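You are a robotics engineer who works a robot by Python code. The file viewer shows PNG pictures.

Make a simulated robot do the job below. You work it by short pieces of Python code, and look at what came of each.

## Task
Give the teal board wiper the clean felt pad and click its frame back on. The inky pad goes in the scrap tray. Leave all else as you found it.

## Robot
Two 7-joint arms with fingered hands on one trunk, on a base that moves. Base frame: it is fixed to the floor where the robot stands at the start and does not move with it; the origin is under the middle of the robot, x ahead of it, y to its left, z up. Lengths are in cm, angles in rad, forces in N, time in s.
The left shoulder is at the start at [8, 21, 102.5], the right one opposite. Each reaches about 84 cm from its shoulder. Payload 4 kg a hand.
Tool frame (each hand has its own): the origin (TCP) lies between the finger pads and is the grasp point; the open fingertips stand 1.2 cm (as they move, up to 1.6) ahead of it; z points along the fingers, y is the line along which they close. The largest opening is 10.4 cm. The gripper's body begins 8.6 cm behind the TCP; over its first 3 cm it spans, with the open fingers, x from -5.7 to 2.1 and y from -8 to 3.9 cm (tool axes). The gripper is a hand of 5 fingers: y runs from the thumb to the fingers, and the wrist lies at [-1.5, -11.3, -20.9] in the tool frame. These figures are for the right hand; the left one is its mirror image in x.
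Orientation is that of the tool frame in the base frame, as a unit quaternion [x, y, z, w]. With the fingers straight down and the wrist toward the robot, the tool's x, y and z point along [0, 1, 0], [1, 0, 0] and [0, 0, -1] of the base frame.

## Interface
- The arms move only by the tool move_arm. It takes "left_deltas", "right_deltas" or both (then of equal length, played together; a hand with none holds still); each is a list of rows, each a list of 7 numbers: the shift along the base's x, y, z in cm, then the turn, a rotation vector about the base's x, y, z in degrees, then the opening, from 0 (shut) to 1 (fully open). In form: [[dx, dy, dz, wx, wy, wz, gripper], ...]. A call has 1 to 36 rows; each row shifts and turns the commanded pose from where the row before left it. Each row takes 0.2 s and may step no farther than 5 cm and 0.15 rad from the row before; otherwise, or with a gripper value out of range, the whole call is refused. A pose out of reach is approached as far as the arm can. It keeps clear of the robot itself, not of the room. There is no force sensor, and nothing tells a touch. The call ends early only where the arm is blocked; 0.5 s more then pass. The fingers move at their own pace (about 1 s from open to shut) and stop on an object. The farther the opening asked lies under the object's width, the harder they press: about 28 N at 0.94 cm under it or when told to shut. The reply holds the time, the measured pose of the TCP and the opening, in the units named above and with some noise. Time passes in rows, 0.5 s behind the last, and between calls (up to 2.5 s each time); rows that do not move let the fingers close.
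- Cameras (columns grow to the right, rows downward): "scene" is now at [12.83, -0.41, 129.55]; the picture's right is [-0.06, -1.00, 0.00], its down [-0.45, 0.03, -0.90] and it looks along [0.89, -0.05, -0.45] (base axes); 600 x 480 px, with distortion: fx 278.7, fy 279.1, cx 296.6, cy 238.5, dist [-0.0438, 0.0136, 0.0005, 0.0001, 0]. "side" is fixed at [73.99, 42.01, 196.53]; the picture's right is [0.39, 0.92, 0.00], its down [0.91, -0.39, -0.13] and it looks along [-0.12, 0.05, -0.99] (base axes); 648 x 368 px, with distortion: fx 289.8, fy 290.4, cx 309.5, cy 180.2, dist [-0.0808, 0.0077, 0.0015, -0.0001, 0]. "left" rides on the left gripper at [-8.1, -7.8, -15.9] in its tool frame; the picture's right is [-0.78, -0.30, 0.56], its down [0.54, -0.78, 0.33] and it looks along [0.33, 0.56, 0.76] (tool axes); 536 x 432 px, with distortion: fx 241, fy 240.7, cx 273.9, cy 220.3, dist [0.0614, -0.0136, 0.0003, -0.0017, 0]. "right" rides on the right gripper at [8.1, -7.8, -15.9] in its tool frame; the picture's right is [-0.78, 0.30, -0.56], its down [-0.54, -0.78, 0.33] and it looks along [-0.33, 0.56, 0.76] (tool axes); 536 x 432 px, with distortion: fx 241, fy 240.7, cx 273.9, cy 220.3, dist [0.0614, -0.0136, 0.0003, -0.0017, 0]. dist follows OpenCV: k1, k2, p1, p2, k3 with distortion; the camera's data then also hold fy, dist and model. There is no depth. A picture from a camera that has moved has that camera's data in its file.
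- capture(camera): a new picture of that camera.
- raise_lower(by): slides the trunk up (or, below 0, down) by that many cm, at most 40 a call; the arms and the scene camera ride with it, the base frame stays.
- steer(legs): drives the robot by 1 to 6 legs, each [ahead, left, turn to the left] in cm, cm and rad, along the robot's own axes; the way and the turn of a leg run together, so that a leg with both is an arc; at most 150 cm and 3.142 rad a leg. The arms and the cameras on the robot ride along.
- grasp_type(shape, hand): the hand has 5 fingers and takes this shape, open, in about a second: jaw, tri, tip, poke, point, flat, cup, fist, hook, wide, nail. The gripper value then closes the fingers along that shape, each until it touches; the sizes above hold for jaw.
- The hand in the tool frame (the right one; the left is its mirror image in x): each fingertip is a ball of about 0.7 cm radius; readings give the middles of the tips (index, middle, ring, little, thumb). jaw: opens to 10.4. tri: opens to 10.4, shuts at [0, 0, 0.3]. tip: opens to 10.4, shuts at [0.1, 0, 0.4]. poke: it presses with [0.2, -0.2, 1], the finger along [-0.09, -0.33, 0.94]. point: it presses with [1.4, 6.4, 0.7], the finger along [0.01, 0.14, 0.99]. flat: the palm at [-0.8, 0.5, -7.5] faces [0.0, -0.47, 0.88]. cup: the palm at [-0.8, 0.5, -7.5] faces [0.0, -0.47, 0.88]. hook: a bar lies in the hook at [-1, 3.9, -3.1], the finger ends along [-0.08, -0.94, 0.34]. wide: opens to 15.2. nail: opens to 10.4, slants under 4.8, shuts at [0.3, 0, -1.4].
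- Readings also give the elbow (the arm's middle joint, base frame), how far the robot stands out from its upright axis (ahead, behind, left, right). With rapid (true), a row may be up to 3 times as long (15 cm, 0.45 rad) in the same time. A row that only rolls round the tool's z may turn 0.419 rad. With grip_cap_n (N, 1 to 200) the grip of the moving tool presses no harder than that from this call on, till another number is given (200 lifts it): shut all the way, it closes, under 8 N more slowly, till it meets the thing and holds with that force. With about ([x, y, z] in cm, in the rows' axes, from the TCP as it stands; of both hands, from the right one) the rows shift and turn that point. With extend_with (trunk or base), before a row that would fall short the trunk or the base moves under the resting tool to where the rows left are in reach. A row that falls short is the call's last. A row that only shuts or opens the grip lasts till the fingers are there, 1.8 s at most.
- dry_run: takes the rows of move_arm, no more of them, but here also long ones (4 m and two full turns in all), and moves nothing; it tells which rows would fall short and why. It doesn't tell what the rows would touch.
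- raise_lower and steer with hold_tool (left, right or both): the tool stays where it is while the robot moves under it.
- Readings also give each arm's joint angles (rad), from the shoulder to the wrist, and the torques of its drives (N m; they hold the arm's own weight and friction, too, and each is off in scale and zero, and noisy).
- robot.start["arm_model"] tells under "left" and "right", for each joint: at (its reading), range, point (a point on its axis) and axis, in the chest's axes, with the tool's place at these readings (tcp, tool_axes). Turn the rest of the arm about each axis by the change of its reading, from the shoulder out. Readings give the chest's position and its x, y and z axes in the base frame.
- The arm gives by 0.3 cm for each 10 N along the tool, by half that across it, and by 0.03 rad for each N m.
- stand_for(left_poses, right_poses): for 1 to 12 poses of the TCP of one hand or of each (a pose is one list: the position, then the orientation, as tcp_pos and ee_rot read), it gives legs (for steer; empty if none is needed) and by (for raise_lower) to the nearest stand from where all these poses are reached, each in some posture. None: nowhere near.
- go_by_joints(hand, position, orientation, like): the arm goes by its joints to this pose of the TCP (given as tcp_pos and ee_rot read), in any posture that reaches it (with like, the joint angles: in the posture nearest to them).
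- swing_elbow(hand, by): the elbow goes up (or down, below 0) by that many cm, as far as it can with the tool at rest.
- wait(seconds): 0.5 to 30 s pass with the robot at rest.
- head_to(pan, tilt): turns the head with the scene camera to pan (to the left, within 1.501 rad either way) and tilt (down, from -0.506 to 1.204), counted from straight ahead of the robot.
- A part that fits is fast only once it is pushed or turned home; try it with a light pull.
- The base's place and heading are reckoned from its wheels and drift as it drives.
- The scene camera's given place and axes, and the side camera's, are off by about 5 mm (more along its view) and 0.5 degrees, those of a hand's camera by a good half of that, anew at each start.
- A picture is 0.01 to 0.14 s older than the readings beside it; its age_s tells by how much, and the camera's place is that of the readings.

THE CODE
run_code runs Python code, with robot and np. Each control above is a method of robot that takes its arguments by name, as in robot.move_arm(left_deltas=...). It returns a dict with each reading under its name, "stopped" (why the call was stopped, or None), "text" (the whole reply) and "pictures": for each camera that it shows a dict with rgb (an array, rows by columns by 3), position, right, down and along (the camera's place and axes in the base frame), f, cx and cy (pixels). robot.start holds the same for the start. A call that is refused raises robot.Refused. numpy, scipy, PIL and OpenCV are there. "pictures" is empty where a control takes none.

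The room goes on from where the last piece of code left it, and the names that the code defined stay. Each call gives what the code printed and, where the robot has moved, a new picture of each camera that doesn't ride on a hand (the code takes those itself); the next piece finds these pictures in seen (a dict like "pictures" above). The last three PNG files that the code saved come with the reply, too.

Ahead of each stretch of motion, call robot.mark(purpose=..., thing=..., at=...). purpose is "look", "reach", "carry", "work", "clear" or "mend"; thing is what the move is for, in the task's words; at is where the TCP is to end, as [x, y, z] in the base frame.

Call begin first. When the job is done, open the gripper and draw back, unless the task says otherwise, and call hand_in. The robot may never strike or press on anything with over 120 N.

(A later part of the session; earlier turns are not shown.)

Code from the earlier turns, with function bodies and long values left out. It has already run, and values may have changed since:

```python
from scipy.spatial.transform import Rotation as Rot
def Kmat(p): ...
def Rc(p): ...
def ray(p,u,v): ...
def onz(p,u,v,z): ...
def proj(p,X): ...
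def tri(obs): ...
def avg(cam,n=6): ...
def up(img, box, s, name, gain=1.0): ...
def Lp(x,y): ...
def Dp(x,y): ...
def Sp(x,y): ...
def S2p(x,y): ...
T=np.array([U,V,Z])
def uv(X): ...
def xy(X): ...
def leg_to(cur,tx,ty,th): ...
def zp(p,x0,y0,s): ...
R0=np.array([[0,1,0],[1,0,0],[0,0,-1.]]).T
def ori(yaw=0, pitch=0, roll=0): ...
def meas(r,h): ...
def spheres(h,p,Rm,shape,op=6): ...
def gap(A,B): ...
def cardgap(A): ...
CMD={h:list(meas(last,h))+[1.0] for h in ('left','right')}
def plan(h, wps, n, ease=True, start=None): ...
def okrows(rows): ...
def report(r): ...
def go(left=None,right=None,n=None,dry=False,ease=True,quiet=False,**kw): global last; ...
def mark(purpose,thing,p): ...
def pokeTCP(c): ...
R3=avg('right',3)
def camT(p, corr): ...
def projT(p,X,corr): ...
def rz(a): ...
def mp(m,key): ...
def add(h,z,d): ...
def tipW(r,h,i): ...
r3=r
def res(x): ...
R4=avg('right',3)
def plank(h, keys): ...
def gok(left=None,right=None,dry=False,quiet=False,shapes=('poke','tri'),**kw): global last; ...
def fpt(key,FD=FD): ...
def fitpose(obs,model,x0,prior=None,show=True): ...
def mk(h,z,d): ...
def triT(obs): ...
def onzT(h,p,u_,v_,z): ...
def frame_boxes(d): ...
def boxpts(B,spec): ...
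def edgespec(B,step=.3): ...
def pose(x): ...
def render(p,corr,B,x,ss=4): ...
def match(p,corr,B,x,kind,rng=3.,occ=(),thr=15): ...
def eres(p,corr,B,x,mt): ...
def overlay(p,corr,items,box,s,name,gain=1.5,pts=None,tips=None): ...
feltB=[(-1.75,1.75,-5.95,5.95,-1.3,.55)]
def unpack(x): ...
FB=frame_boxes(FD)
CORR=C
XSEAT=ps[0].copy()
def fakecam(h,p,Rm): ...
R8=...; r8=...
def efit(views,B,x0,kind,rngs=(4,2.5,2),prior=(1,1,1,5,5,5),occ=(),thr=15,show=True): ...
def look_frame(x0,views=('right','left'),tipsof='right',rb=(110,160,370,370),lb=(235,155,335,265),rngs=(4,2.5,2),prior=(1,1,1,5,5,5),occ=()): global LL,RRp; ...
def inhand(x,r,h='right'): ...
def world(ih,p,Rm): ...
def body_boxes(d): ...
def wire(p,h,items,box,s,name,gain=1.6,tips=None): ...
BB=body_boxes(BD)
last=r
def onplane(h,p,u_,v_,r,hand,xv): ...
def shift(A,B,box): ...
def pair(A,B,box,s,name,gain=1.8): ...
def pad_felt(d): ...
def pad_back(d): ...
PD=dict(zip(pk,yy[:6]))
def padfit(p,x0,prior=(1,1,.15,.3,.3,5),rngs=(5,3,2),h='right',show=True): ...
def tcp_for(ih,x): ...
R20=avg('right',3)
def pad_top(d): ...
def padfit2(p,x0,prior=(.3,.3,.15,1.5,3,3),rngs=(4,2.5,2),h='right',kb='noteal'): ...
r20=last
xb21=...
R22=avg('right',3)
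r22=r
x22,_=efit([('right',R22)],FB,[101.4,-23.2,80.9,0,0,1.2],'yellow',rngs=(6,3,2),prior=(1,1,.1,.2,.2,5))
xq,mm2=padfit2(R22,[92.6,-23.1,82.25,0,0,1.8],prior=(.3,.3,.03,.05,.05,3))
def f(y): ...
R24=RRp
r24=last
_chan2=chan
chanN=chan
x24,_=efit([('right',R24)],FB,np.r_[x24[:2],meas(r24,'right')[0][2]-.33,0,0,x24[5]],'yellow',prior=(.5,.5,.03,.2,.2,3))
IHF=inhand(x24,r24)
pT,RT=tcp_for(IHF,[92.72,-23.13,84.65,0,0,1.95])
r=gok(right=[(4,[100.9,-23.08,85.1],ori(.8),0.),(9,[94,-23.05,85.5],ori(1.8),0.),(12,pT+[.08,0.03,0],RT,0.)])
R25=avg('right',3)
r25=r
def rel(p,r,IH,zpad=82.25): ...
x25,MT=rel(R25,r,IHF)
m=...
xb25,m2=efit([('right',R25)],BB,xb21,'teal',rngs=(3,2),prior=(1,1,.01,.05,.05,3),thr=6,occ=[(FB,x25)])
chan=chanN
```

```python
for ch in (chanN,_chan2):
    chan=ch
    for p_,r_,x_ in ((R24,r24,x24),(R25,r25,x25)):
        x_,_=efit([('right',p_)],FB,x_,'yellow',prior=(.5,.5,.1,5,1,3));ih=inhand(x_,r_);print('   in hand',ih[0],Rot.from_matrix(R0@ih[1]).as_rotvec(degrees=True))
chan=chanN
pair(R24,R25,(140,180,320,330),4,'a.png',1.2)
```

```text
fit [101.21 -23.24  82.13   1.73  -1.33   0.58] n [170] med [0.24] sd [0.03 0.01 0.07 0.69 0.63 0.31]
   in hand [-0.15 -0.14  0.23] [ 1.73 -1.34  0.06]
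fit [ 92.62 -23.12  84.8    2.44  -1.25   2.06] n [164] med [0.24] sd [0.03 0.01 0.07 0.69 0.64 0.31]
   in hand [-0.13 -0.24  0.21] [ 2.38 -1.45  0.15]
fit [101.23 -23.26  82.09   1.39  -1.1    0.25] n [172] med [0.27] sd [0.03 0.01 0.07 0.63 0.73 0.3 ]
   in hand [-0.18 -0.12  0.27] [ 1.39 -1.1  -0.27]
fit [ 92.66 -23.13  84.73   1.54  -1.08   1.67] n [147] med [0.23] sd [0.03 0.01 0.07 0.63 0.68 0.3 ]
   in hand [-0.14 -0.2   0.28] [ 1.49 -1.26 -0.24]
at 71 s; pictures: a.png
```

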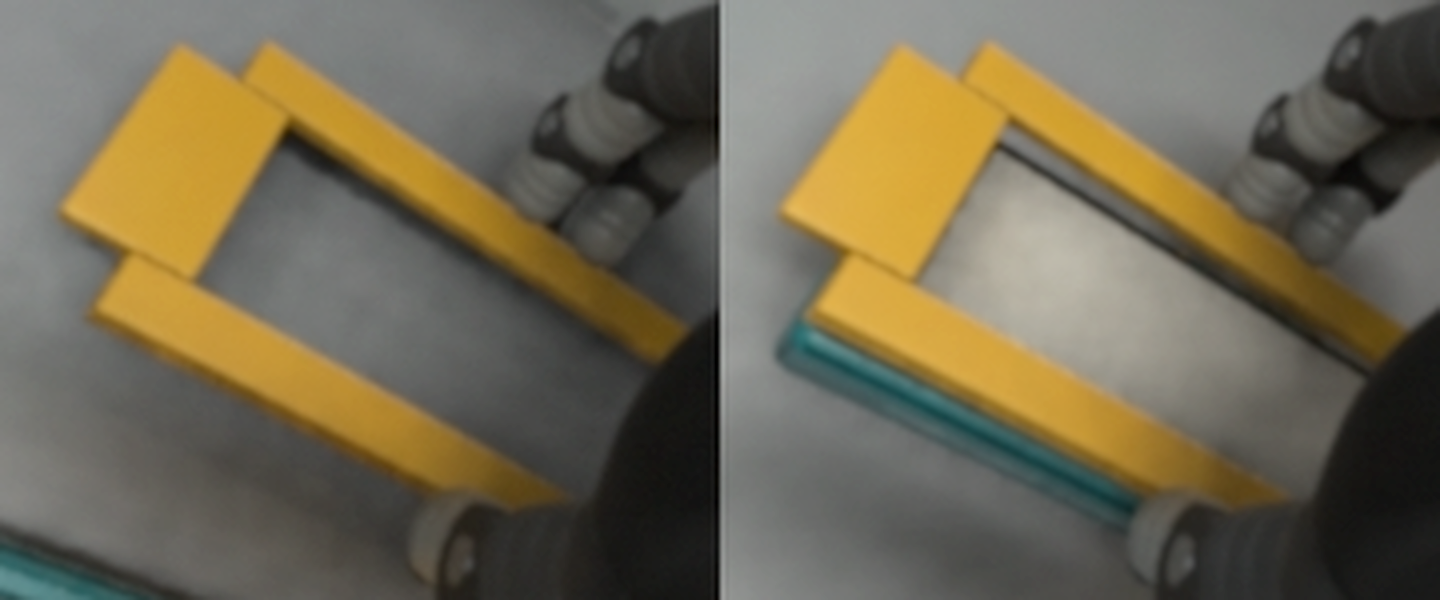

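```python
RT2=rz(.25)@Rot.from_euler('x',-1,degrees=True).as_matrix()@CMD['right'][1];P4=CMD['right'][0]+[.13,-.03,0]
r=gok(right=[(2,P4-[0,0,.35],RT2,0.),(6,P4-[0,0,1.3],RT2,0.)])
R26=avg('right',3);r26=r
x26,_=efit([('right',R26)],FB,world(IHF,*meas(r,'right')),'yellow',prior=(.5,.5,.1,5,1,3),occ=[(feltB,np.r_[92.76,-23.17,83.09,0,0,1.9])])
xb26,m2=efit([('right',R26)],BB,xb21,'teal',rngs=(3,2),prior=(1,1,.01,.05,.05,3),thr=6,occ=[(FB,x26)])
up(R26['rgb'],(125,175,335,355),6,'a.png',1.4)
```

```text
left pos [79.6  16.97 84.92] err [ 0.1  -0.03 -0.08] rot err [-0.12 -0.23 -0.31] w 10.61 elbow [41.05 13.3  92.98]
   tips [[-0.61, 6.33, -0.03], [1.15, 6.35, 0.23], [2.69, 5.76, -0.02], [4.33, 5.53, -1.83], [-0.02, -6.69, -0.09]] 
   q [1.47, 0.454, -1.114, 1.78, 0.583, -1.321, -0.218] tau [-0.89, 7.16, 3.09, 5.99, 0.36, 0.8, 0.03]
right pos [ 92.88 -23.14  83.58] err [-0.14 -0.15 -0.07] rot err [ 0.07  0.27 -0.04] w 5.18 elbow [ 52.28 -24.03  97.84]
   tips [[0.85, 3.26, 0.52], [-0.93, 3.35, 0.41], [-2.44, -0.47, -6.42], [-3.72, -0.6, -6.92], [-0.03, -3.52, 0.28]] 
   q [-0.935, 0.771, 0.956, 1.271, -0.618, -1.103, -0.026] tau [-0.53, 11.32, -2.95, 5.24, 0.08, 0.8, 0.06]
t 72.7 stopped None chest [ 33.92 -20.14 120.28]
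fit [ 92.74 -23.17  83.4    0.54  -0.27   2.49] n [100] med [0.23] sd [0.03 0.01 0.07 0.76 0.82 0.38]
fit [ 92.73 -23.17  82.36   0.02  -0.01   1.72] n [25] med [0.19] sd [0.03 0.07 0.01 0.05 0.05 0.43]
at 73 s; pictures: scene, side, a.png
```

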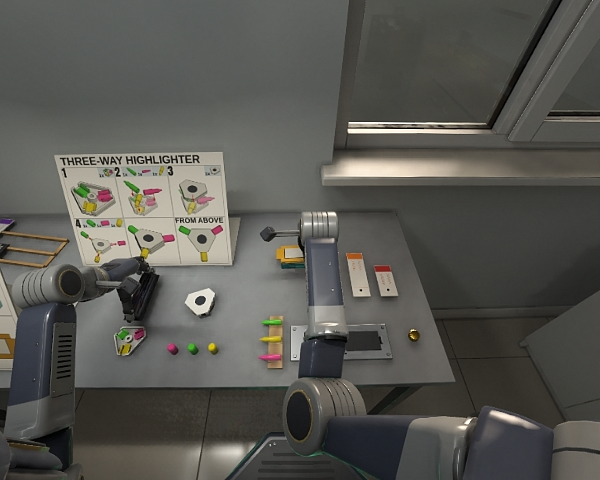

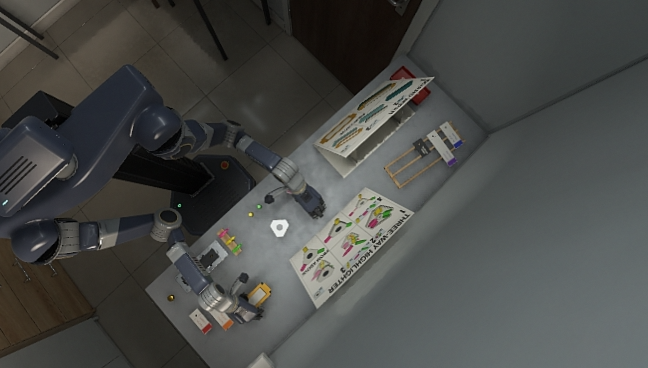

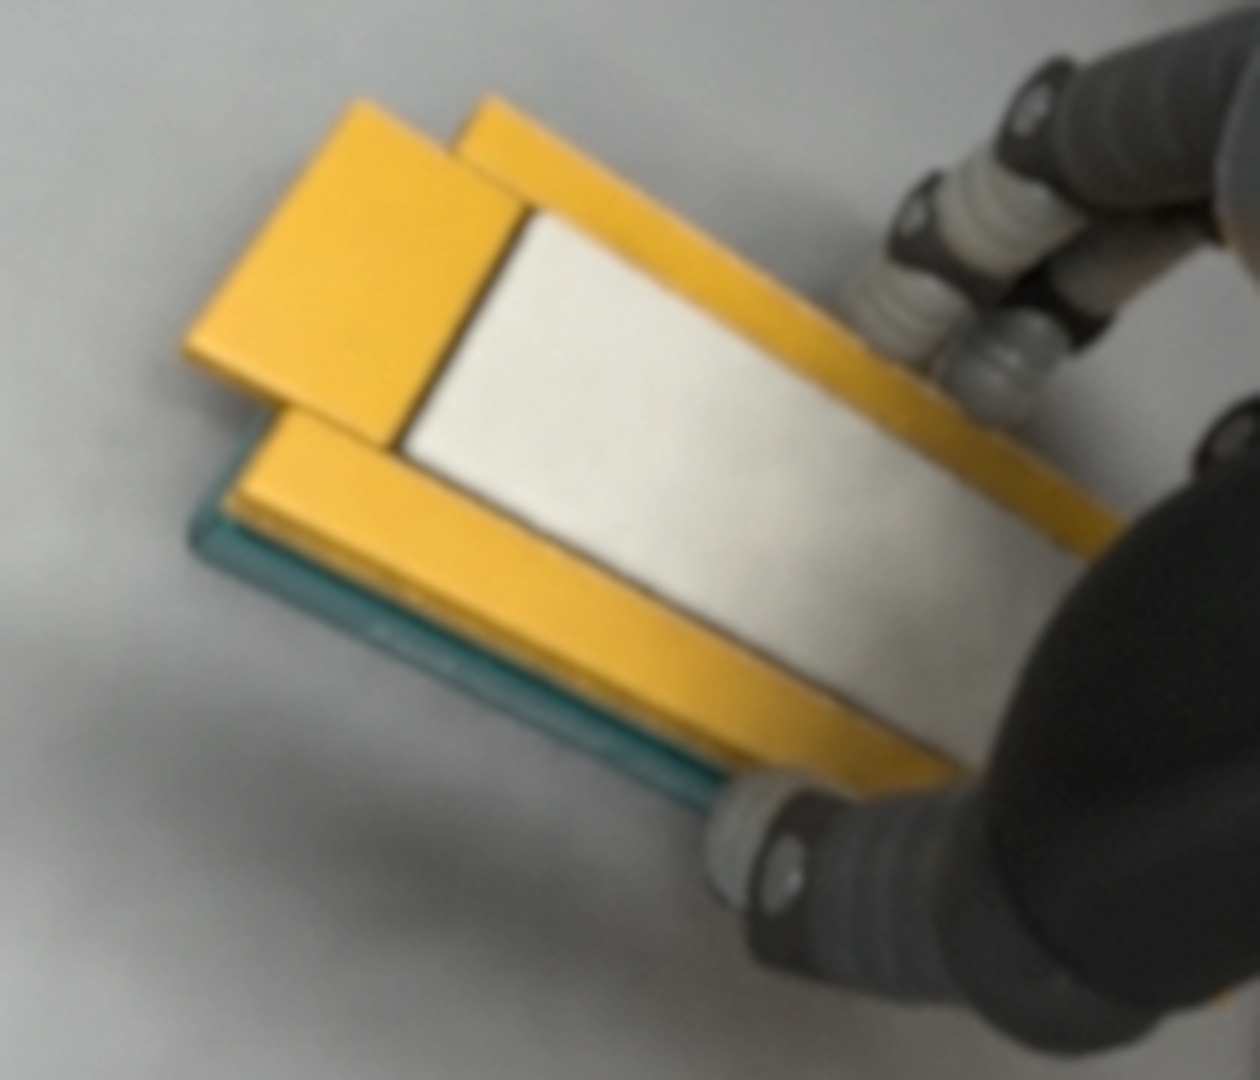

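```python
mark("work","teal board wiper's frame",[92.9,-23.1,83.2])
P5=CMD['right'][0].copy()
r=gok(right=[(3,P5-[0,0,.7],RT2,0.)])
R27=avg('right',2)
def seatfit(p,r):
    x,_=efit([('right',p)],FB,[92.74,-23.17,83.15,0,0,2],'yellow',prior=(.5,.5,.3,2,1,3),occ=[(feltB,np.r_[92.76,-23.17,83.09,0,0,1.9])]);return x
seatfit(R27,r)
r=gok(right=[(5,P5-[0,0,1.9],RT2,0.)],grip_cap_n=25)
R28=avg('right',2);seatfit(R28,r)
pair(R27,R28,(125,175,305,345),4,'a.png',1.4)
```

```text
left pos [79.52 16.96 84.97] err [ 0.02 -0.04 -0.03] rot err [-0.12 -0.23 -0.31] w 10.68 elbow [41.05 13.3  92.98]
   tips [[-0.61, 6.33, -0.03], [1.15, 6.35, 0.23], [2.69, 5.76, -0.02], [4.33, 5.53, -1.83], [-0.02, -6.69, -0.09]] 
   q [1.47, 0.454, -1.114, 1.78, 0.581, -1.319, -0.218] tau [-1.88, 7.49, 2.92, 5.45, 0.28, 0.89, 0.08]
right pos [ 92.86 -23.06  83.26] err [-0.15 -0.07  0.31] rot err [-0.03 -0.37 -0.04] w 5.18 elbow [ 52.07 -24.38  97.86]
   tips [[0.85, 3.26, 0.52], [-0.93, 3.35, 0.41], [-2.44, -0.47, -6.42], [-3.72, -0.6, -6.92], [-0.03, -3.52, 0.28]] 
   q [-0.939, 0.761, 0.958, 1.267, -0.613, -1.084, -0.019] tau [0.03, 10.45, -2.25, 3.83, -0.01, 0.33, -0.01]
t 73.7 stopped None chest [ 33.86 -20.12 120.38]
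fit [ 92.71 -23.11  83.22  -0.32   0.43   2.3 ] n [102] med [0.17] sd [0.04 0.01 0.09 0.66 0.89 0.32]
left pos [79.37 16.85 84.96] err [-0.13 -0.15 -0.04] rot err [-0.06 -0.32 -0.31] w 10.63 elbow [41.2  13.04 92.87]
   tips [[-0.61, 6.33, -0.03], [1.15, 6.35, 0.23], [2.69, 5.76, -0.02], [4.33, 5.53, -1.83], [-0.02, -6.69, -0.09]] 
   q [1.466, 0.456, -1.114, 1.775, 0.583, -1.318, -0.216] tau [-1.52, 7.26, 3.02, 5.53, 0.35, 0.87, 0.04]
right pos [ 93.09 -22.97  83.1 ] err [0.07 0.02 1.35] rot err [ 0.26 -0.58 -0.13] w 4.69 elbow [ 52.25 -24.28  97.65]
   tips [[0.77, 3.12, 0.43], [-0.88, 3.11, 0.35], [-2.55, -0.41, -6.47], [-3.8, -0.58, -6.99], [0.01, -3.4, 0.33]] 
   q [-0.932, 0.757, 0.955, 1.251, -0.609, -1.068, -0.014] tau [-0.47, 3.72, 0.99, -0.46, 0.03, -0.64, -0.12]
t 74.9 stopped None chest [ 33.69 -20.15 120.29]
fit [ 92.86 -23.1   83.31   0.22   0.27   2.23] n [105] med [0.21] sd [0.04 0.01 0.1  0.64 0.9  0.3 ]
at 75 s; pictures: scene, side, a.png
```

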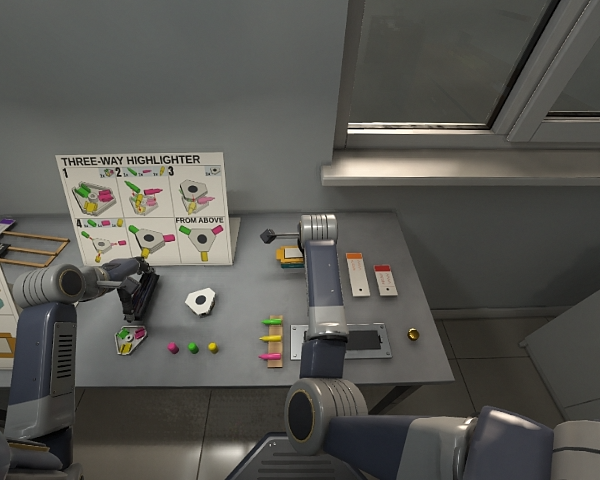

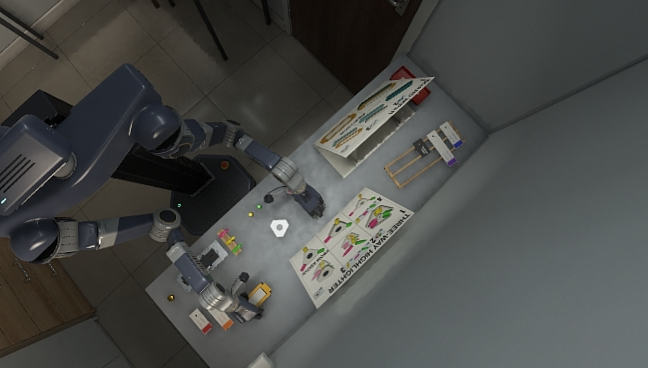

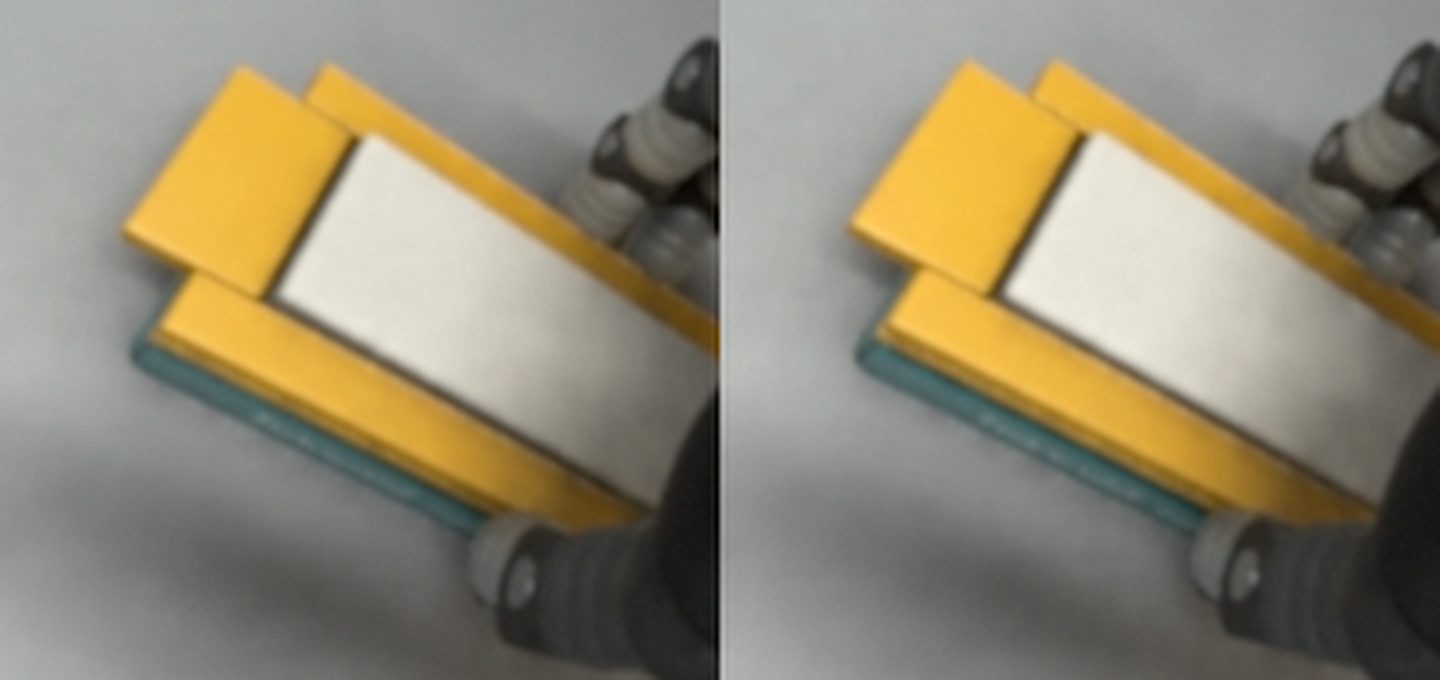

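```python
r=gok(right=[(4,P5-[0,0,2.9],RT2,0.)],grip_cap_n=200)
R29=avg('right',2);seatfit(R29,r)
pair(R28,R29,(125,175,305,345),4,'a.png',1.4)
print(shift(R28,R29,(150,185,205,245)),shift(R28,R29,(152,252,172,275)),shift(R28,R29,(196,205,235,252)))
print(shift(R27,R28,(150,185,205,245)),shift(R27,R28,(152,252,172,275)),shift(R27,R28,(196,205,235,252)))
```

```text
left pos [79.33 16.85 84.99] err [-0.17 -0.15 -0.01] rot err [-0.06 -0.32 -0.31] w 10.67 elbow [41.2  13.04 92.87]
   tips [[-0.61, 6.33, -0.03], [1.15, 6.35, 0.23], [2.69, 5.76, -0.02], [4.33, 5.53, -1.83], [-0.02, -6.69, -0.09]] 
   q [1.466, 0.456, -1.114, 1.777, 0.581, -1.318, -0.216] tau [-1.33, 7.22, 3.04, 5.97, 0.26, 0.85, 0.06]
right pos [ 93.02 -23.04  82.2 ] err [ 0.01 -0.05  1.45] rot err [ 0.24 -0.74 -0.03] w 4.35 elbow [ 52.08 -24.72  97.35]
   tips [[0.86, 2.95, 0.33], [-0.92, 2.93, 0.17], [-2.55, -0.41, -6.47], [-3.8, -0.58, -6.99], [-0.11, -3.25, 0.2]] 
   q [-0.93, 0.745, 0.956, 1.234, -0.606, -1.044, -0.002] tau [0.53, 3.1, 1.28, -1.66, -0.06, -0.97, -0.12]
t 76.0 stopped None chest [ 33.64 -20.13 120.28]
fit [ 92.7  -23.15  83.41   0.52  -0.17   2.26] n [104] med [0.18] sd [0.03 0.01 0.05 0.49 0.68 0.27]
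(array([ 4.98, -2.86]), 0.974) (array([ 3.55, -1.84]), 0.992) (array([ 5.58, -3.44]), 0.996)
(array([ 1.93, -0.86]), 0.995) (array([ 1.46, -0.52]), 0.981) (array([ 1.67, -0.42]), 0.999)
at 76 s; pictures: scene, side, a.png
```

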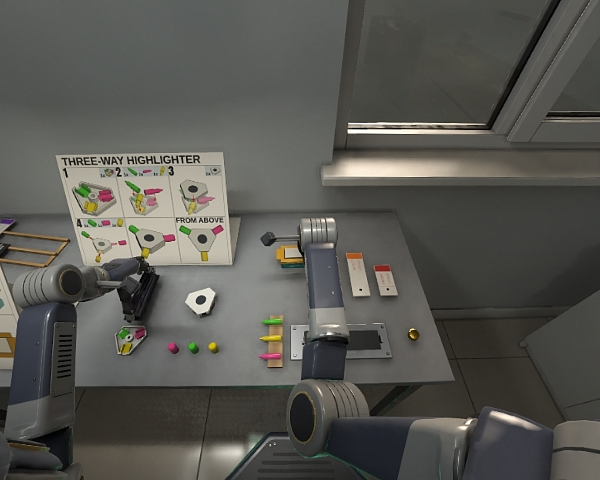

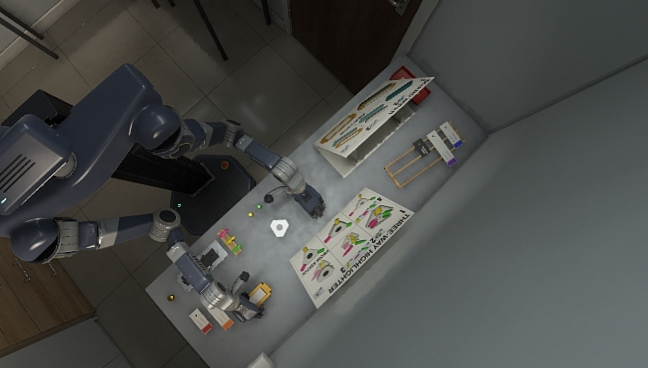

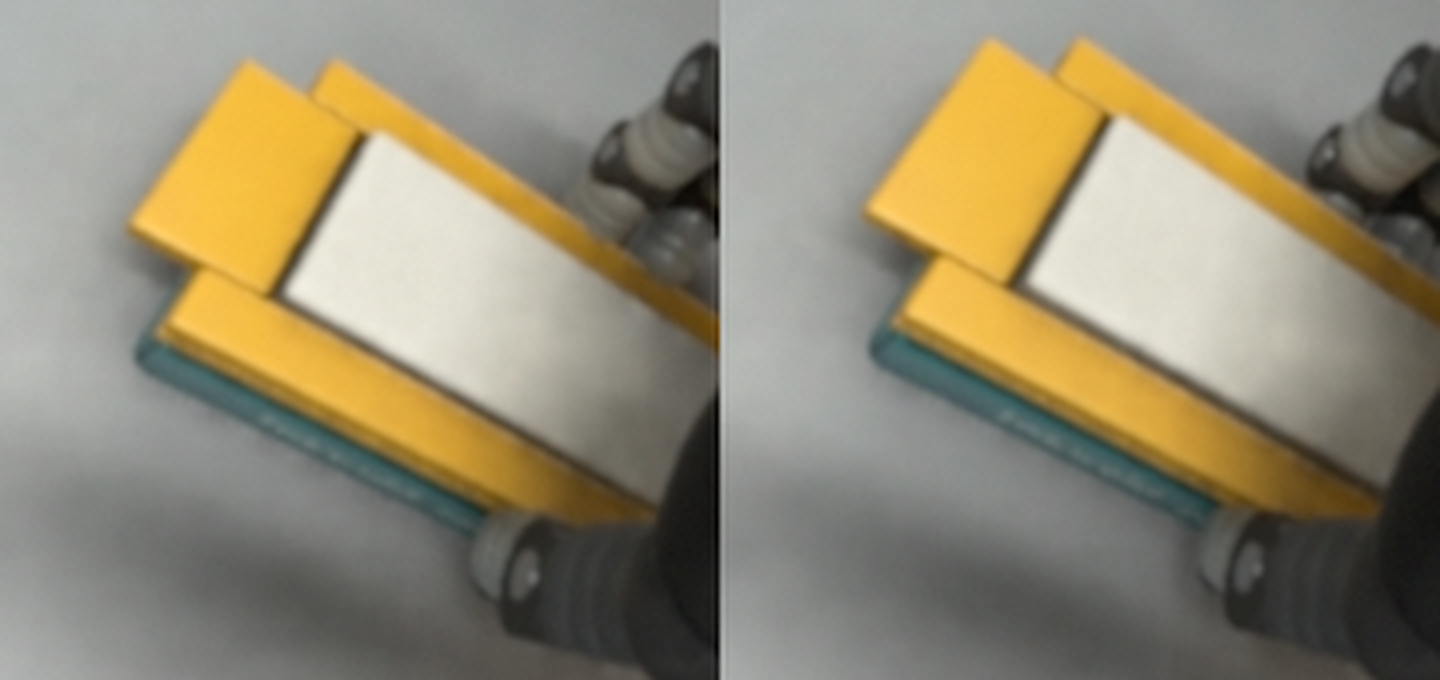

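```python
RS=ori(2.0);PS=np.array([92.88,-23.1,0])
mark("work","teal board wiper's frame",[92.75,-23.15,84.1])
r=gok(right=[(2,PS+[0,0,82.2],RS,0.),(3,PS+[0,0,82.2],RS,.6),(4,PS+[0,0,82.2],RS,.6),(7,PS+[0,0,85],RS,.6),(8,PS+[0,0,85],RS,.33),(9,PS+[0,0,84.7],RS,.33)])
R30=avg('right',3);r30=r
x30=seatfit(R30,r);c,Rm=pose(x30);tp=[tipW(r,'right',i) for i in (0,1,4)];print([Rm.T@(t-c) for t in tp])
overlay(R30,CORR['right'],[],(125,175,335,355),6,'a.png',gain=1.4,tips=tp)
```

```text
left pos [79.39 16.82 85.08] err [-0.11 -0.18  0.08] rot err [-0.12 -0.23 -0.31] w 10.68 elbow [41.24 13.33 93.  ]
   tips [[-0.61, 6.33, -0.03], [1.15, 6.35, 0.23], [2.69, 5.76, -0.02], [4.33, 5.53, -1.83], [-0.02, -6.69, -0.09]] 
   q [1.471, 0.454, -1.114, 1.78, 0.581, -1.319, -0.218] tau [-1.28, 6.88, 3.21, 5.66, 0.31, 0.86, 0.05]
right pos [ 92.67 -23.11  84.73] err [-0.21 -0.01  0.03] rot err [ 0.16 -0.03  0.33] w 3.29 elbow [ 52.27 -24.02  98.17]
   tips [[0.86, 2.34, 0.34], [-0.88, 2.42, 0.4], [-2.42, -0.72, -5.49], [-3.63, -0.92, -6.23], [-0.01, -2.42, 0.33]] 
   q [-0.946, 0.777, 0.969, 1.312, -0.599, -1.124, -0.047] tau [-0.12, 11.15, -3.01, 5.13, 0.09, 0.83, 0.04]
t 80.0 stopped None chest [ 33.89 -20.08 120.39]
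fit [ 92.56 -23.46  83.46   0.51  -0.23   2.06] n [113] med [0.18] sd [0.02 0.01 0.06 0.59 0.77 0.24]
[array([2.46, 1.23, 0.91]), array([ 2.55, -0.51,  0.86]), array([-2.29,  0.34,  0.95])]
at 80 s; pictures: scene, side, a.png
```

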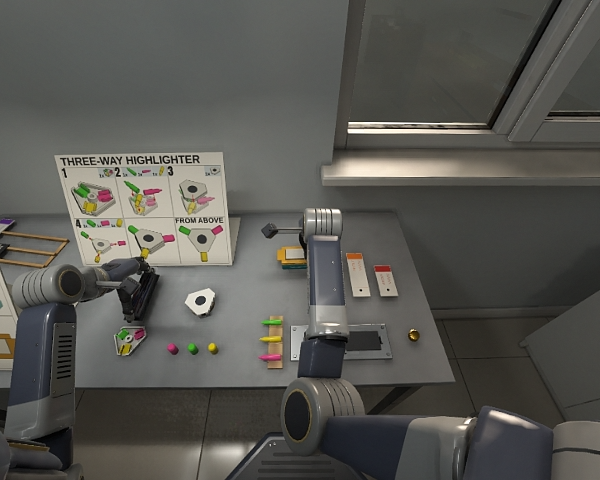

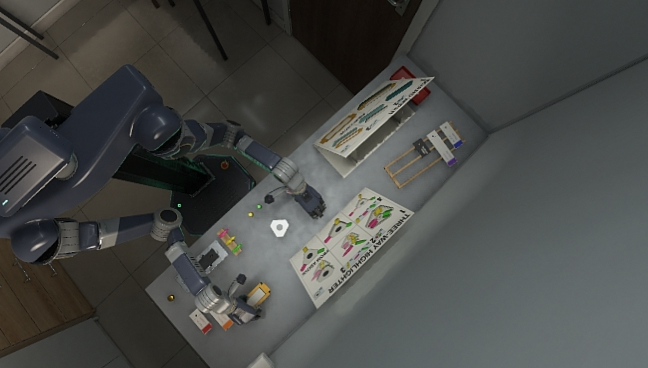

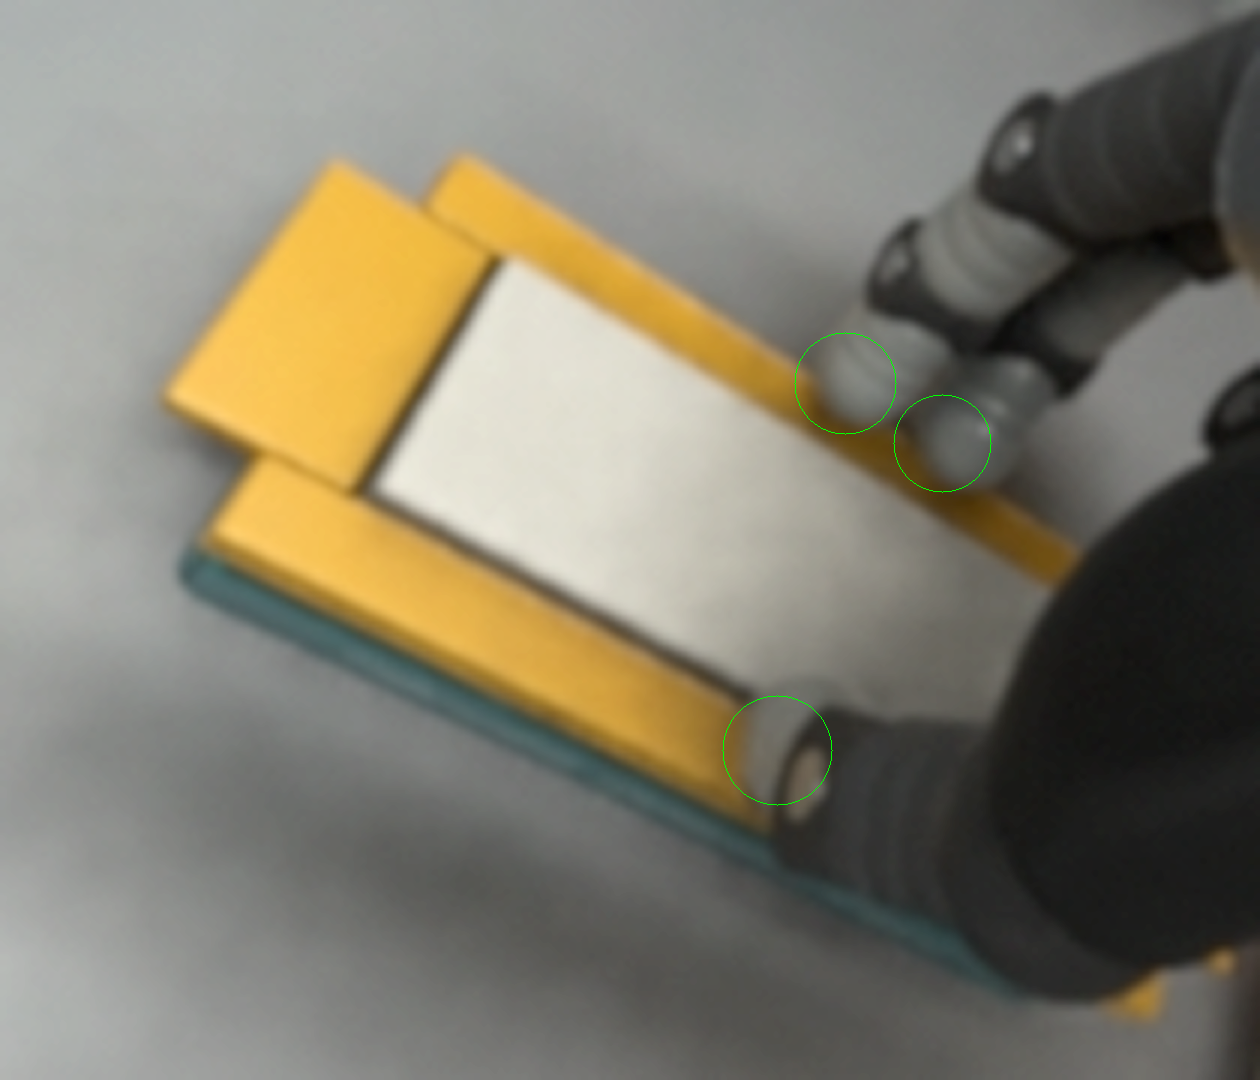

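```python
for nm,p_,r_ in (('3',R3,r3),('8',R8,r8),('20',R20,r20),('22',R22,r22),('24',R24,r24),('25',R25,r25),('26',R26,r26),('30',R30,r30)):
    pp,Rm=meas(r_,'right');print(nm,Rm.T@(T@p_['position']-pp),Rm.T@T@p_['along']*10,Rm.T@T@p_['right']*10)
R31=avg('right',1);print(uv(R31['position']),uv(R30['position']),shift(R30,R31,(150,200,210,260)))
print(shift(R25,R30,(350,175,400,240)),shift(R25,R30,(340,235,380,290)))
pair(R25,R30,(230,165,400,360),4,'a.png',1.6)
```

```text
3 [  7.94  -7.79 -15.83] [-3.34  5.56  7.61] [-7.76  2.96 -5.57]
8 [  8.06  -7.76 -15.93] [-3.34  5.58  7.6 ] [-7.76  2.95 -5.58]
20 [  8.07  -7.84 -15.96] [-3.35  5.54  7.62] [-7.77  2.96 -5.56]
22 [  8.19  -7.81 -15.94] [-3.35  5.55  7.61] [-7.76  2.96 -5.57]
24 [  7.96  -7.8  -15.99] [-3.34  5.55  7.62] [-7.76  2.96 -5.56]
25 [  8.    -7.8  -15.92] [-3.34  5.55  7.62] [-7.75  2.98 -5.57]
26 [  8.12  -7.83 -15.91] [-3.35  5.59  7.59] [-7.76  2.93 -5.59]
30 [  7.97  -7.64 -16.05] [-3.37  5.56  7.59] [-7.75  2.94 -5.6 ]
[ 84.71 -15.5  100.8 ] [ 84.71 -15.5  100.8 ] (array([0., 0.]), 1.0)
(array([-0.11, -0.1 ]), 1.0) (array([-0.66, -2.34]), 0.916)
at 80 s; pictures: a.png
```

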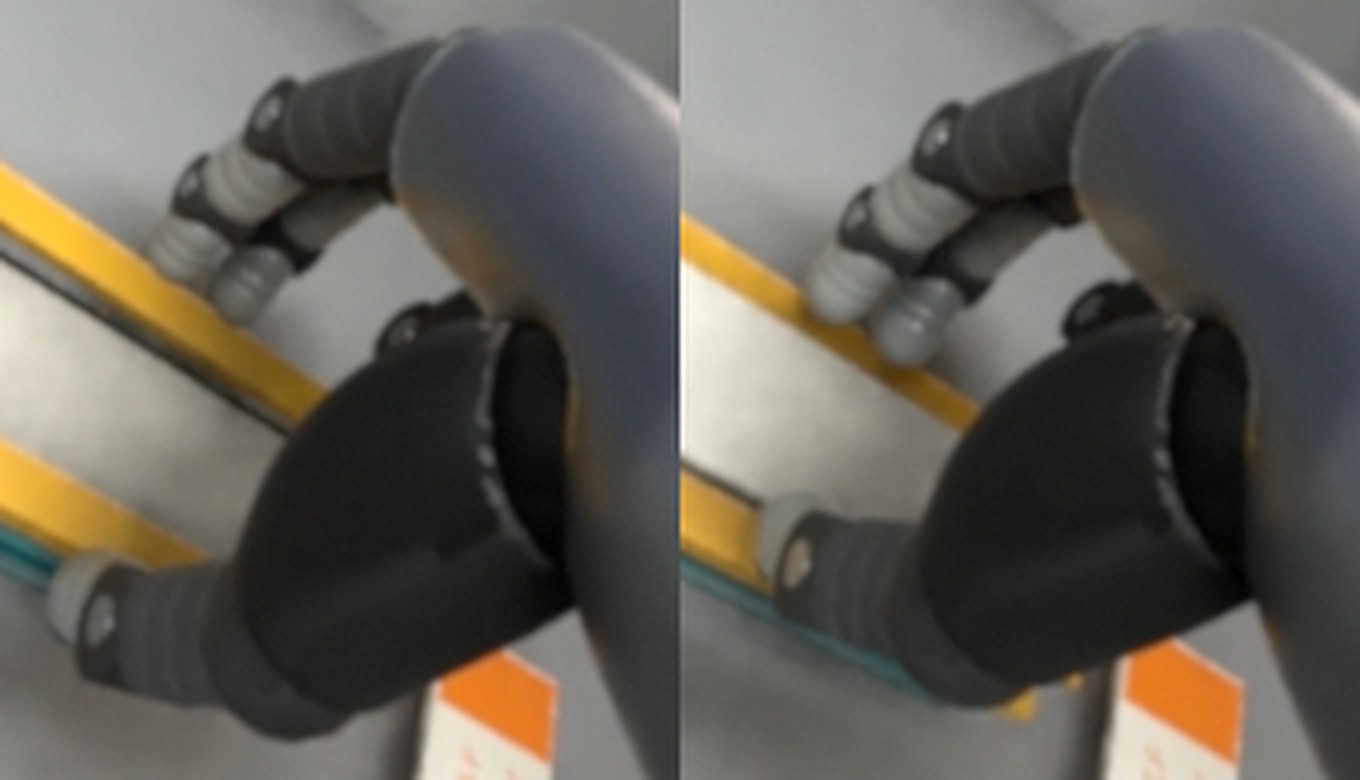

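```python
prs=((R3,r3),(R8,r8),(R20,r20),(R22,r22),(R24,r24),(R25,r25),(R26,r26),(R30,r30))
MP=np.array([8.1,-7.8,-15.9]);MR=np.mean([(Rc(p_)@T.T)@meas(r_,'right')[1] for p_,r_ in prs],0)
def fixcam(p,r,h='right'):
    pp,Rm=meas(r,h);q=dict(p);q['position']=T.T@(pp+Rm@MP);q['right'],q['down'],q['along']=(MR@Rm.T)@T;return q
MP=np.mean([meas(r_,'right')[1].T@(T@p_['position']-meas(r_,'right')[0]) for p_,r_ in prs],0);print(MP)
Q=fixcam(R30,r30);x30=seatfit(Q,r30);c,Rm=pose(x30);print([Rm.T@(t-c) for t in tp])
overlay(Q,CORR['right'],[],(125,175,335,355),5,'a.png',gain=1.4,tips=tp)
chan=_chan2
for p_,x_ in ((Q,x30),(fixcam(R3,r3),XSEAT)):
    xa,_=efit([('right',p_)],FB,x_,'yellow',prior=(.5,.5,.5,.1,.1,3),occ=[(feltB,x_)])
chan=chanN
```

```text
[  8.04  -7.78 -15.94]
fit [ 92.4  -23.35  83.33   0.6   -0.22   2.07] n [115] med [0.17] sd [0.02 0.01 0.06 0.58 0.77 0.24]
[array([2.62, 1.12, 1.04]), array([ 2.71, -0.62,  0.99]), array([-2.14,  0.22,  1.08])]
fit [ 92.47 -23.38  83.22   0.58  -0.21   2.  ] n [112] med [0.23] sd [0.02 0.01 0.06 0.1  0.1  0.16]
fit [ 92.54 -23.25  83.21  -0.01  -0.     0.6 ] n [115] med [0.06] sd [0.02 0.02 0.04 0.1  0.1  0.13]
at 80 s; pictures: a.png
```

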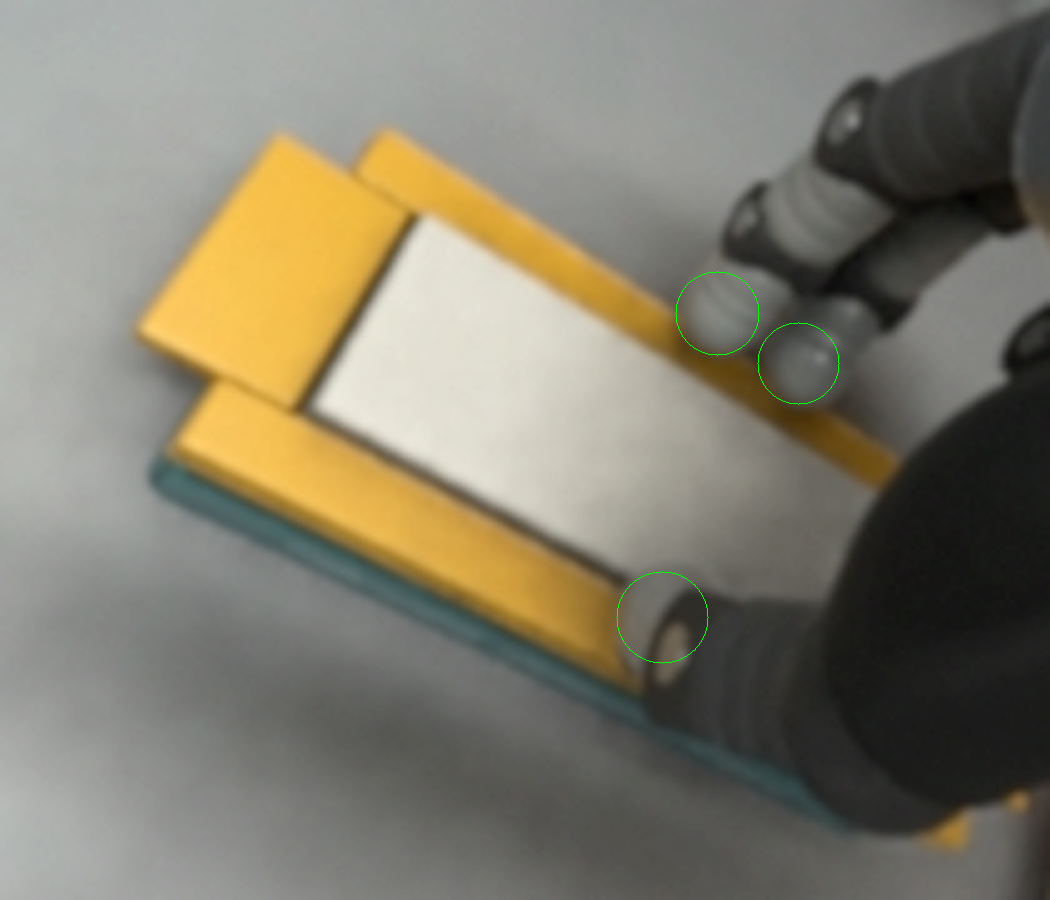

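```python
PS=np.array([92.6,-23.33,0])
r=gok(right=[(2,PS+[0,0,84.3],RS,.33),(4,PS+[0,0,83.6],RS,.33)])
ra=r;Ra=fixcam(avg('right',2),r)
r=gok(right=[(6,PS+[-.05,0,81.6],RS,.33)])
rb=r;Rb=fixcam(avg('right',2),r)
seatfit(Ra,ra);seatfit(Rb,rb)
pair(Ra,Rb,(125,175,305,345),4,'a.png',1.4)
print(shift(Ra,Rb,(150,195,205,250)),shift(Ra,Rb,(150,258,172,280)),shift(Ra,Rb,(192,215,235,258)))
```

```text
left pos [79.34 17.03 85.  ] err [-0.16  0.03  0.  ] rot err [-0.06 -0.32 -0.31] w 10.68 elbow [41.24 13.33 93.  ]
   tips [[-0.61, 6.33, -0.03], [1.15, 6.35, 0.23], [2.69, 5.76, -0.02], [4.33, 5.53, -1.83], [-0.02, -6.69, -0.09]] 
   q [1.47, 0.454, -1.114, 1.778, 0.581, -1.319, -0.218] tau [-1.84, 7.33, 3.21, 5.6, 0.26, 0.93, 0.08]
right pos [ 92.55 -23.36  84.23] err [-0.05 -0.03  0.63] rot err [ 0.27 -0.37  0.23] w 3.35 elbow [ 51.71 -24.31  97.84]
   tips [[0.78, 2.4, 0.42], [-0.88, 2.42, 0.4], [-2.42, -0.72, -5.49], [-3.63, -0.92, -6.23], [0.02, -2.45, 0.36]] 
   q [-0.948, 0.759, 0.972, 1.312, -0.583, -1.108, -0.045] tau [0.09, 7.87, -1.61, 2.16, -0.08, 0.09, -0.06]
t 81.1 stopped None chest [ 33.79 -20.08 120.38]
left pos [78.98 16.89 85.21] err [-0.52 -0.11  0.21] rot err [-0.08 -0.48 -0.31] w 10.68 elbow [41.06 13.27 93.19]
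   tips [[-0.61, 6.33, -0.03], [1.15, 6.35, 0.23], [2.69, 5.76, -0.02], [4.33, 5.53, -1.83], [-0.04, -6.61, -0.02]] 
   q [1.468, 0.454, -1.114, 1.775, 0.581, -1.316, -0.218] tau [-1.24, 6.96, 3.28, 5.83, 0.35, 0.78, 0.04]
right pos [ 92.67 -23.29  84.14] err [0.12 0.04 2.54] rot err [ 0.55 -0.17  0.07] w 3.56 elbow [ 52.13 -24.39  98.09]
   tips [[0.97, 2.41, 0.42], [-0.75, 2.45, 0.34], [-2.42, -0.72, -5.49], [-3.63, -0.92, -6.23], [-0.13, -2.62, 0.37]] 
   q [-0.929, 0.766, 0.965, 1.286, -0.579, -1.101, -0.042] tau [-0.5, -4.16, 4.81, -7.28, -0.35, -2.35, -0.31]
t 82.6 stopped None chest [ 33.26 -20.16 120.34]
fit [ 92.5  -23.44  83.22   0.3   -0.26   1.91] n [105] med [0.13] sd [0.02 0.01 0.06 0.56 0.77 0.23]
fit [ 92.54 -23.42  83.17   0.16  -0.08   1.8 ] n [108] med [0.17] sd [0.02 0.01 0.05 0.53 0.75 0.24]
(array([-0.14,  1.77]), 0.998) (array([0.33, 1.7 ]), 0.997) (array([0.05, 1.48]), 0.999)
at 83 s; pictures: scene, side, a.png
```

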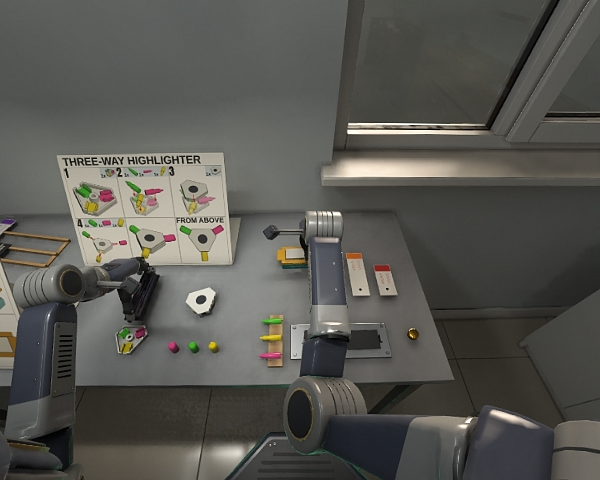

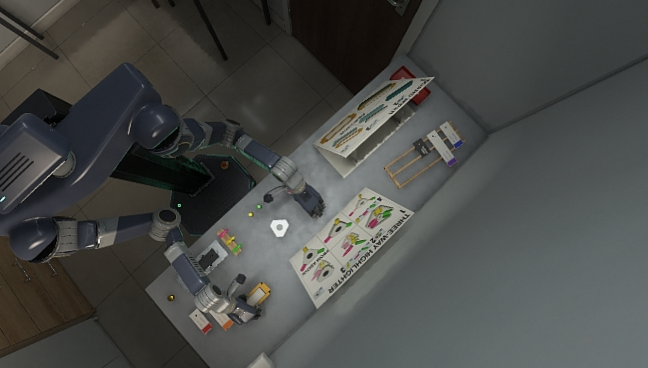

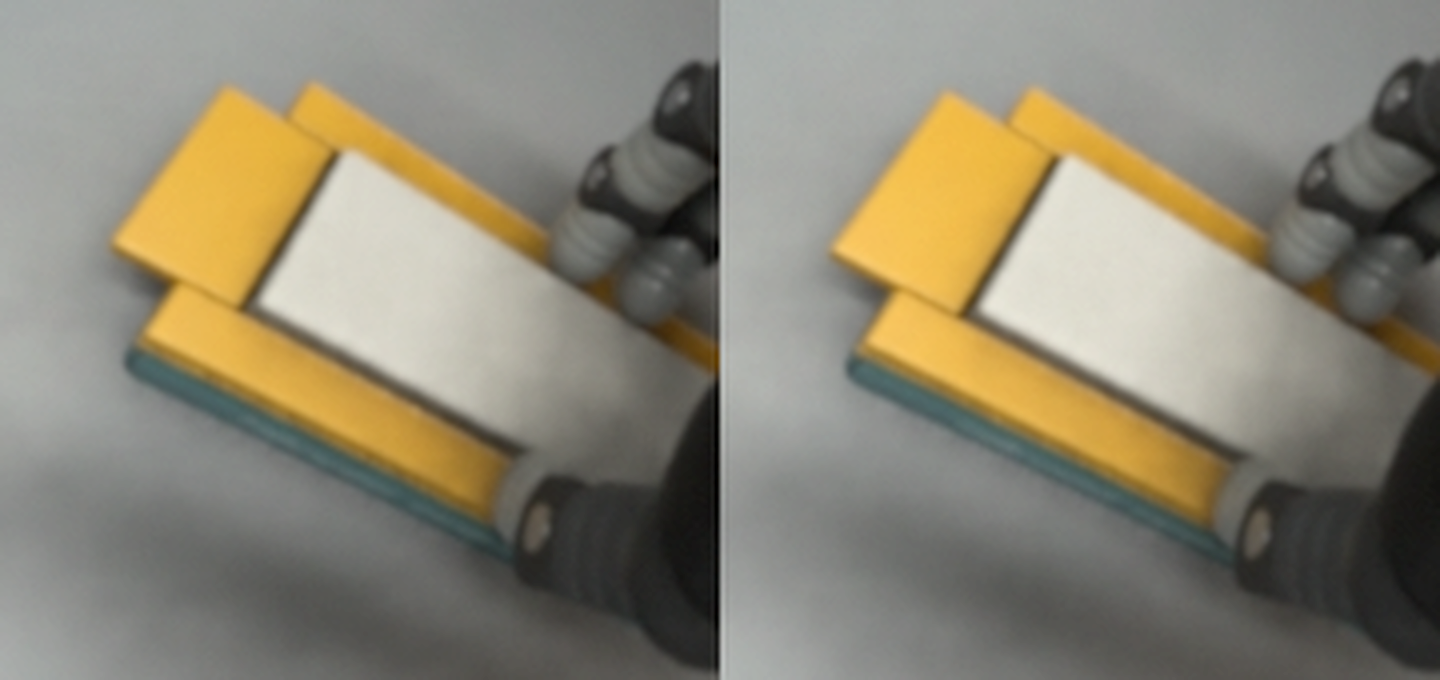

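```python
PS=np.array([92.65,-23.35,0])
r=gok(right=[(4,PS+[0,0,84.45],RS,.33),(5,PS+[0,0,84.55],RS,.62),(6,PS+[0,0,84.4],RS,.62),(8,PS+[0,0,83.2],RS,.62),(9,PS+[0,0,83.2],RS,0.),(10,PS+[0,0,83.2],RS,0.)],grip_cap_n=8)
rc=r;Rc_=fixcam(avg('right',2),r);xc=seatfit(Rc_,r);c,Rm=pose(xc);print([Rm.T@(tipW(r,'right',i)-c) for i in (0,1,4)])
Sc=avg('scene',3)
r=gok(right=[(4,PS+[0,0,84.1],RS,0.)])
rd=r;Rd=fixcam(avg('right',2),r);Sd=avg('scene',3);seatfit(Rd,r)
pair(Rc_,Rd,(125,175,305,345),4,'a.png',1.4);pair(Sc,Sd,(268,235,318,280),12,'b.png',1.5)
```

```text
left pos [79.33 16.91 85.05] err [-0.17 -0.09  0.05] rot err [-0.12 -0.23 -0.4 ] w 10.69 elbow [41.13 13.2  93.1 ]
   tips [[-0.61, 6.33, -0.03], [1.15, 6.35, 0.23], [2.69, 5.76, -0.02], [4.33, 5.53, -1.83], [-0.04, -6.61, -0.02]] 
   q [1.471, 0.454, -1.114, 1.78, 0.581, -1.321, -0.218] tau [-1.5, 7.09, 3.04, 5.66, 0.29, 0.89, 0.04]
right pos [ 92.46 -23.44  83.36] err [-0.19 -0.09  0.16] rot err [ 0.23 -0.12  0.23] w 5.27 elbow [ 51.5  -24.93  97.42]
   tips [[0.96, 3.3, 0.39], [-0.97, 3.44, 0.49], [-2.54, -0.75, -5.96], [-3.64, -0.74, -6.44], [-0.01, -3.33, 0.33]] 
   q [-0.942, 0.74, 0.96, 1.302, -0.572, -1.098, -0.033] tau [0.02, 10.92, -3.06, 4.76, 0.03, 0.81, 0.02]
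t 85.6 stopped None chest [ 33.91 -20.22 120.32]
fit [ 92.43 -23.42  83.26   0.37  -0.11   2.18] n [106] med [0.15] sd [0.04 0.01 0.1  0.62 0.9  0.29]
[array([ 3.33,  0.94, -0.29]), array([ 3.47, -0.99, -0.39]), array([-3.3 , -0.04, -0.23])]
left pos [79.36 16.92 85.03] err [-0.14 -0.08  0.03] rot err [-0.12 -0.23 -0.4 ] w 10.69 elbow [41.13 13.2  93.1 ]
   tips [[-0.61, 6.33, -0.03], [1.15, 6.35, 0.23], [2.69, 5.76, -0.02], [4.33, 5.53, -1.83], [-0.04, -6.61, -0.02]] 
   q [1.471, 0.452, -1.114, 1.78, 0.581, -1.319, -0.22] tau [-1.34, 6.66, 2.92, 5.68, 0.3, 0.84, 0.05]
right pos [ 92.53 -23.46  84.2 ] err [-0.12 -0.11  0.1 ] rot err [ 0.23 -0.12  0.23] w 5.14 elbow [ 52.03 -24.18  98.08]
   tips [[0.96, 3.3, 0.39], [-0.97, 3.44, 0.49], [-2.48, -0.6, -6.55], [-3.69, -0.49, -6.98], [-0.01, -3.33, 0.33]] 
   q [-0.953, 0.759, 0.977, 1.318, -0.588, -1.114, -0.049] tau [-0.23, 12.44, -3.48, 5.71, 0.09, 0.85, 0.05]
t 86.8 stopped None chest [ 33.94 -20.22 120.34]
fit [ 92.49 -23.45  83.99   0.16  -0.75   2.01] n [108] med [0.19] sd [0.04 0.01 0.1  0.64 0.91 0.3 ]
at 87 s; pictures: scene, side, a.png, b.png
```

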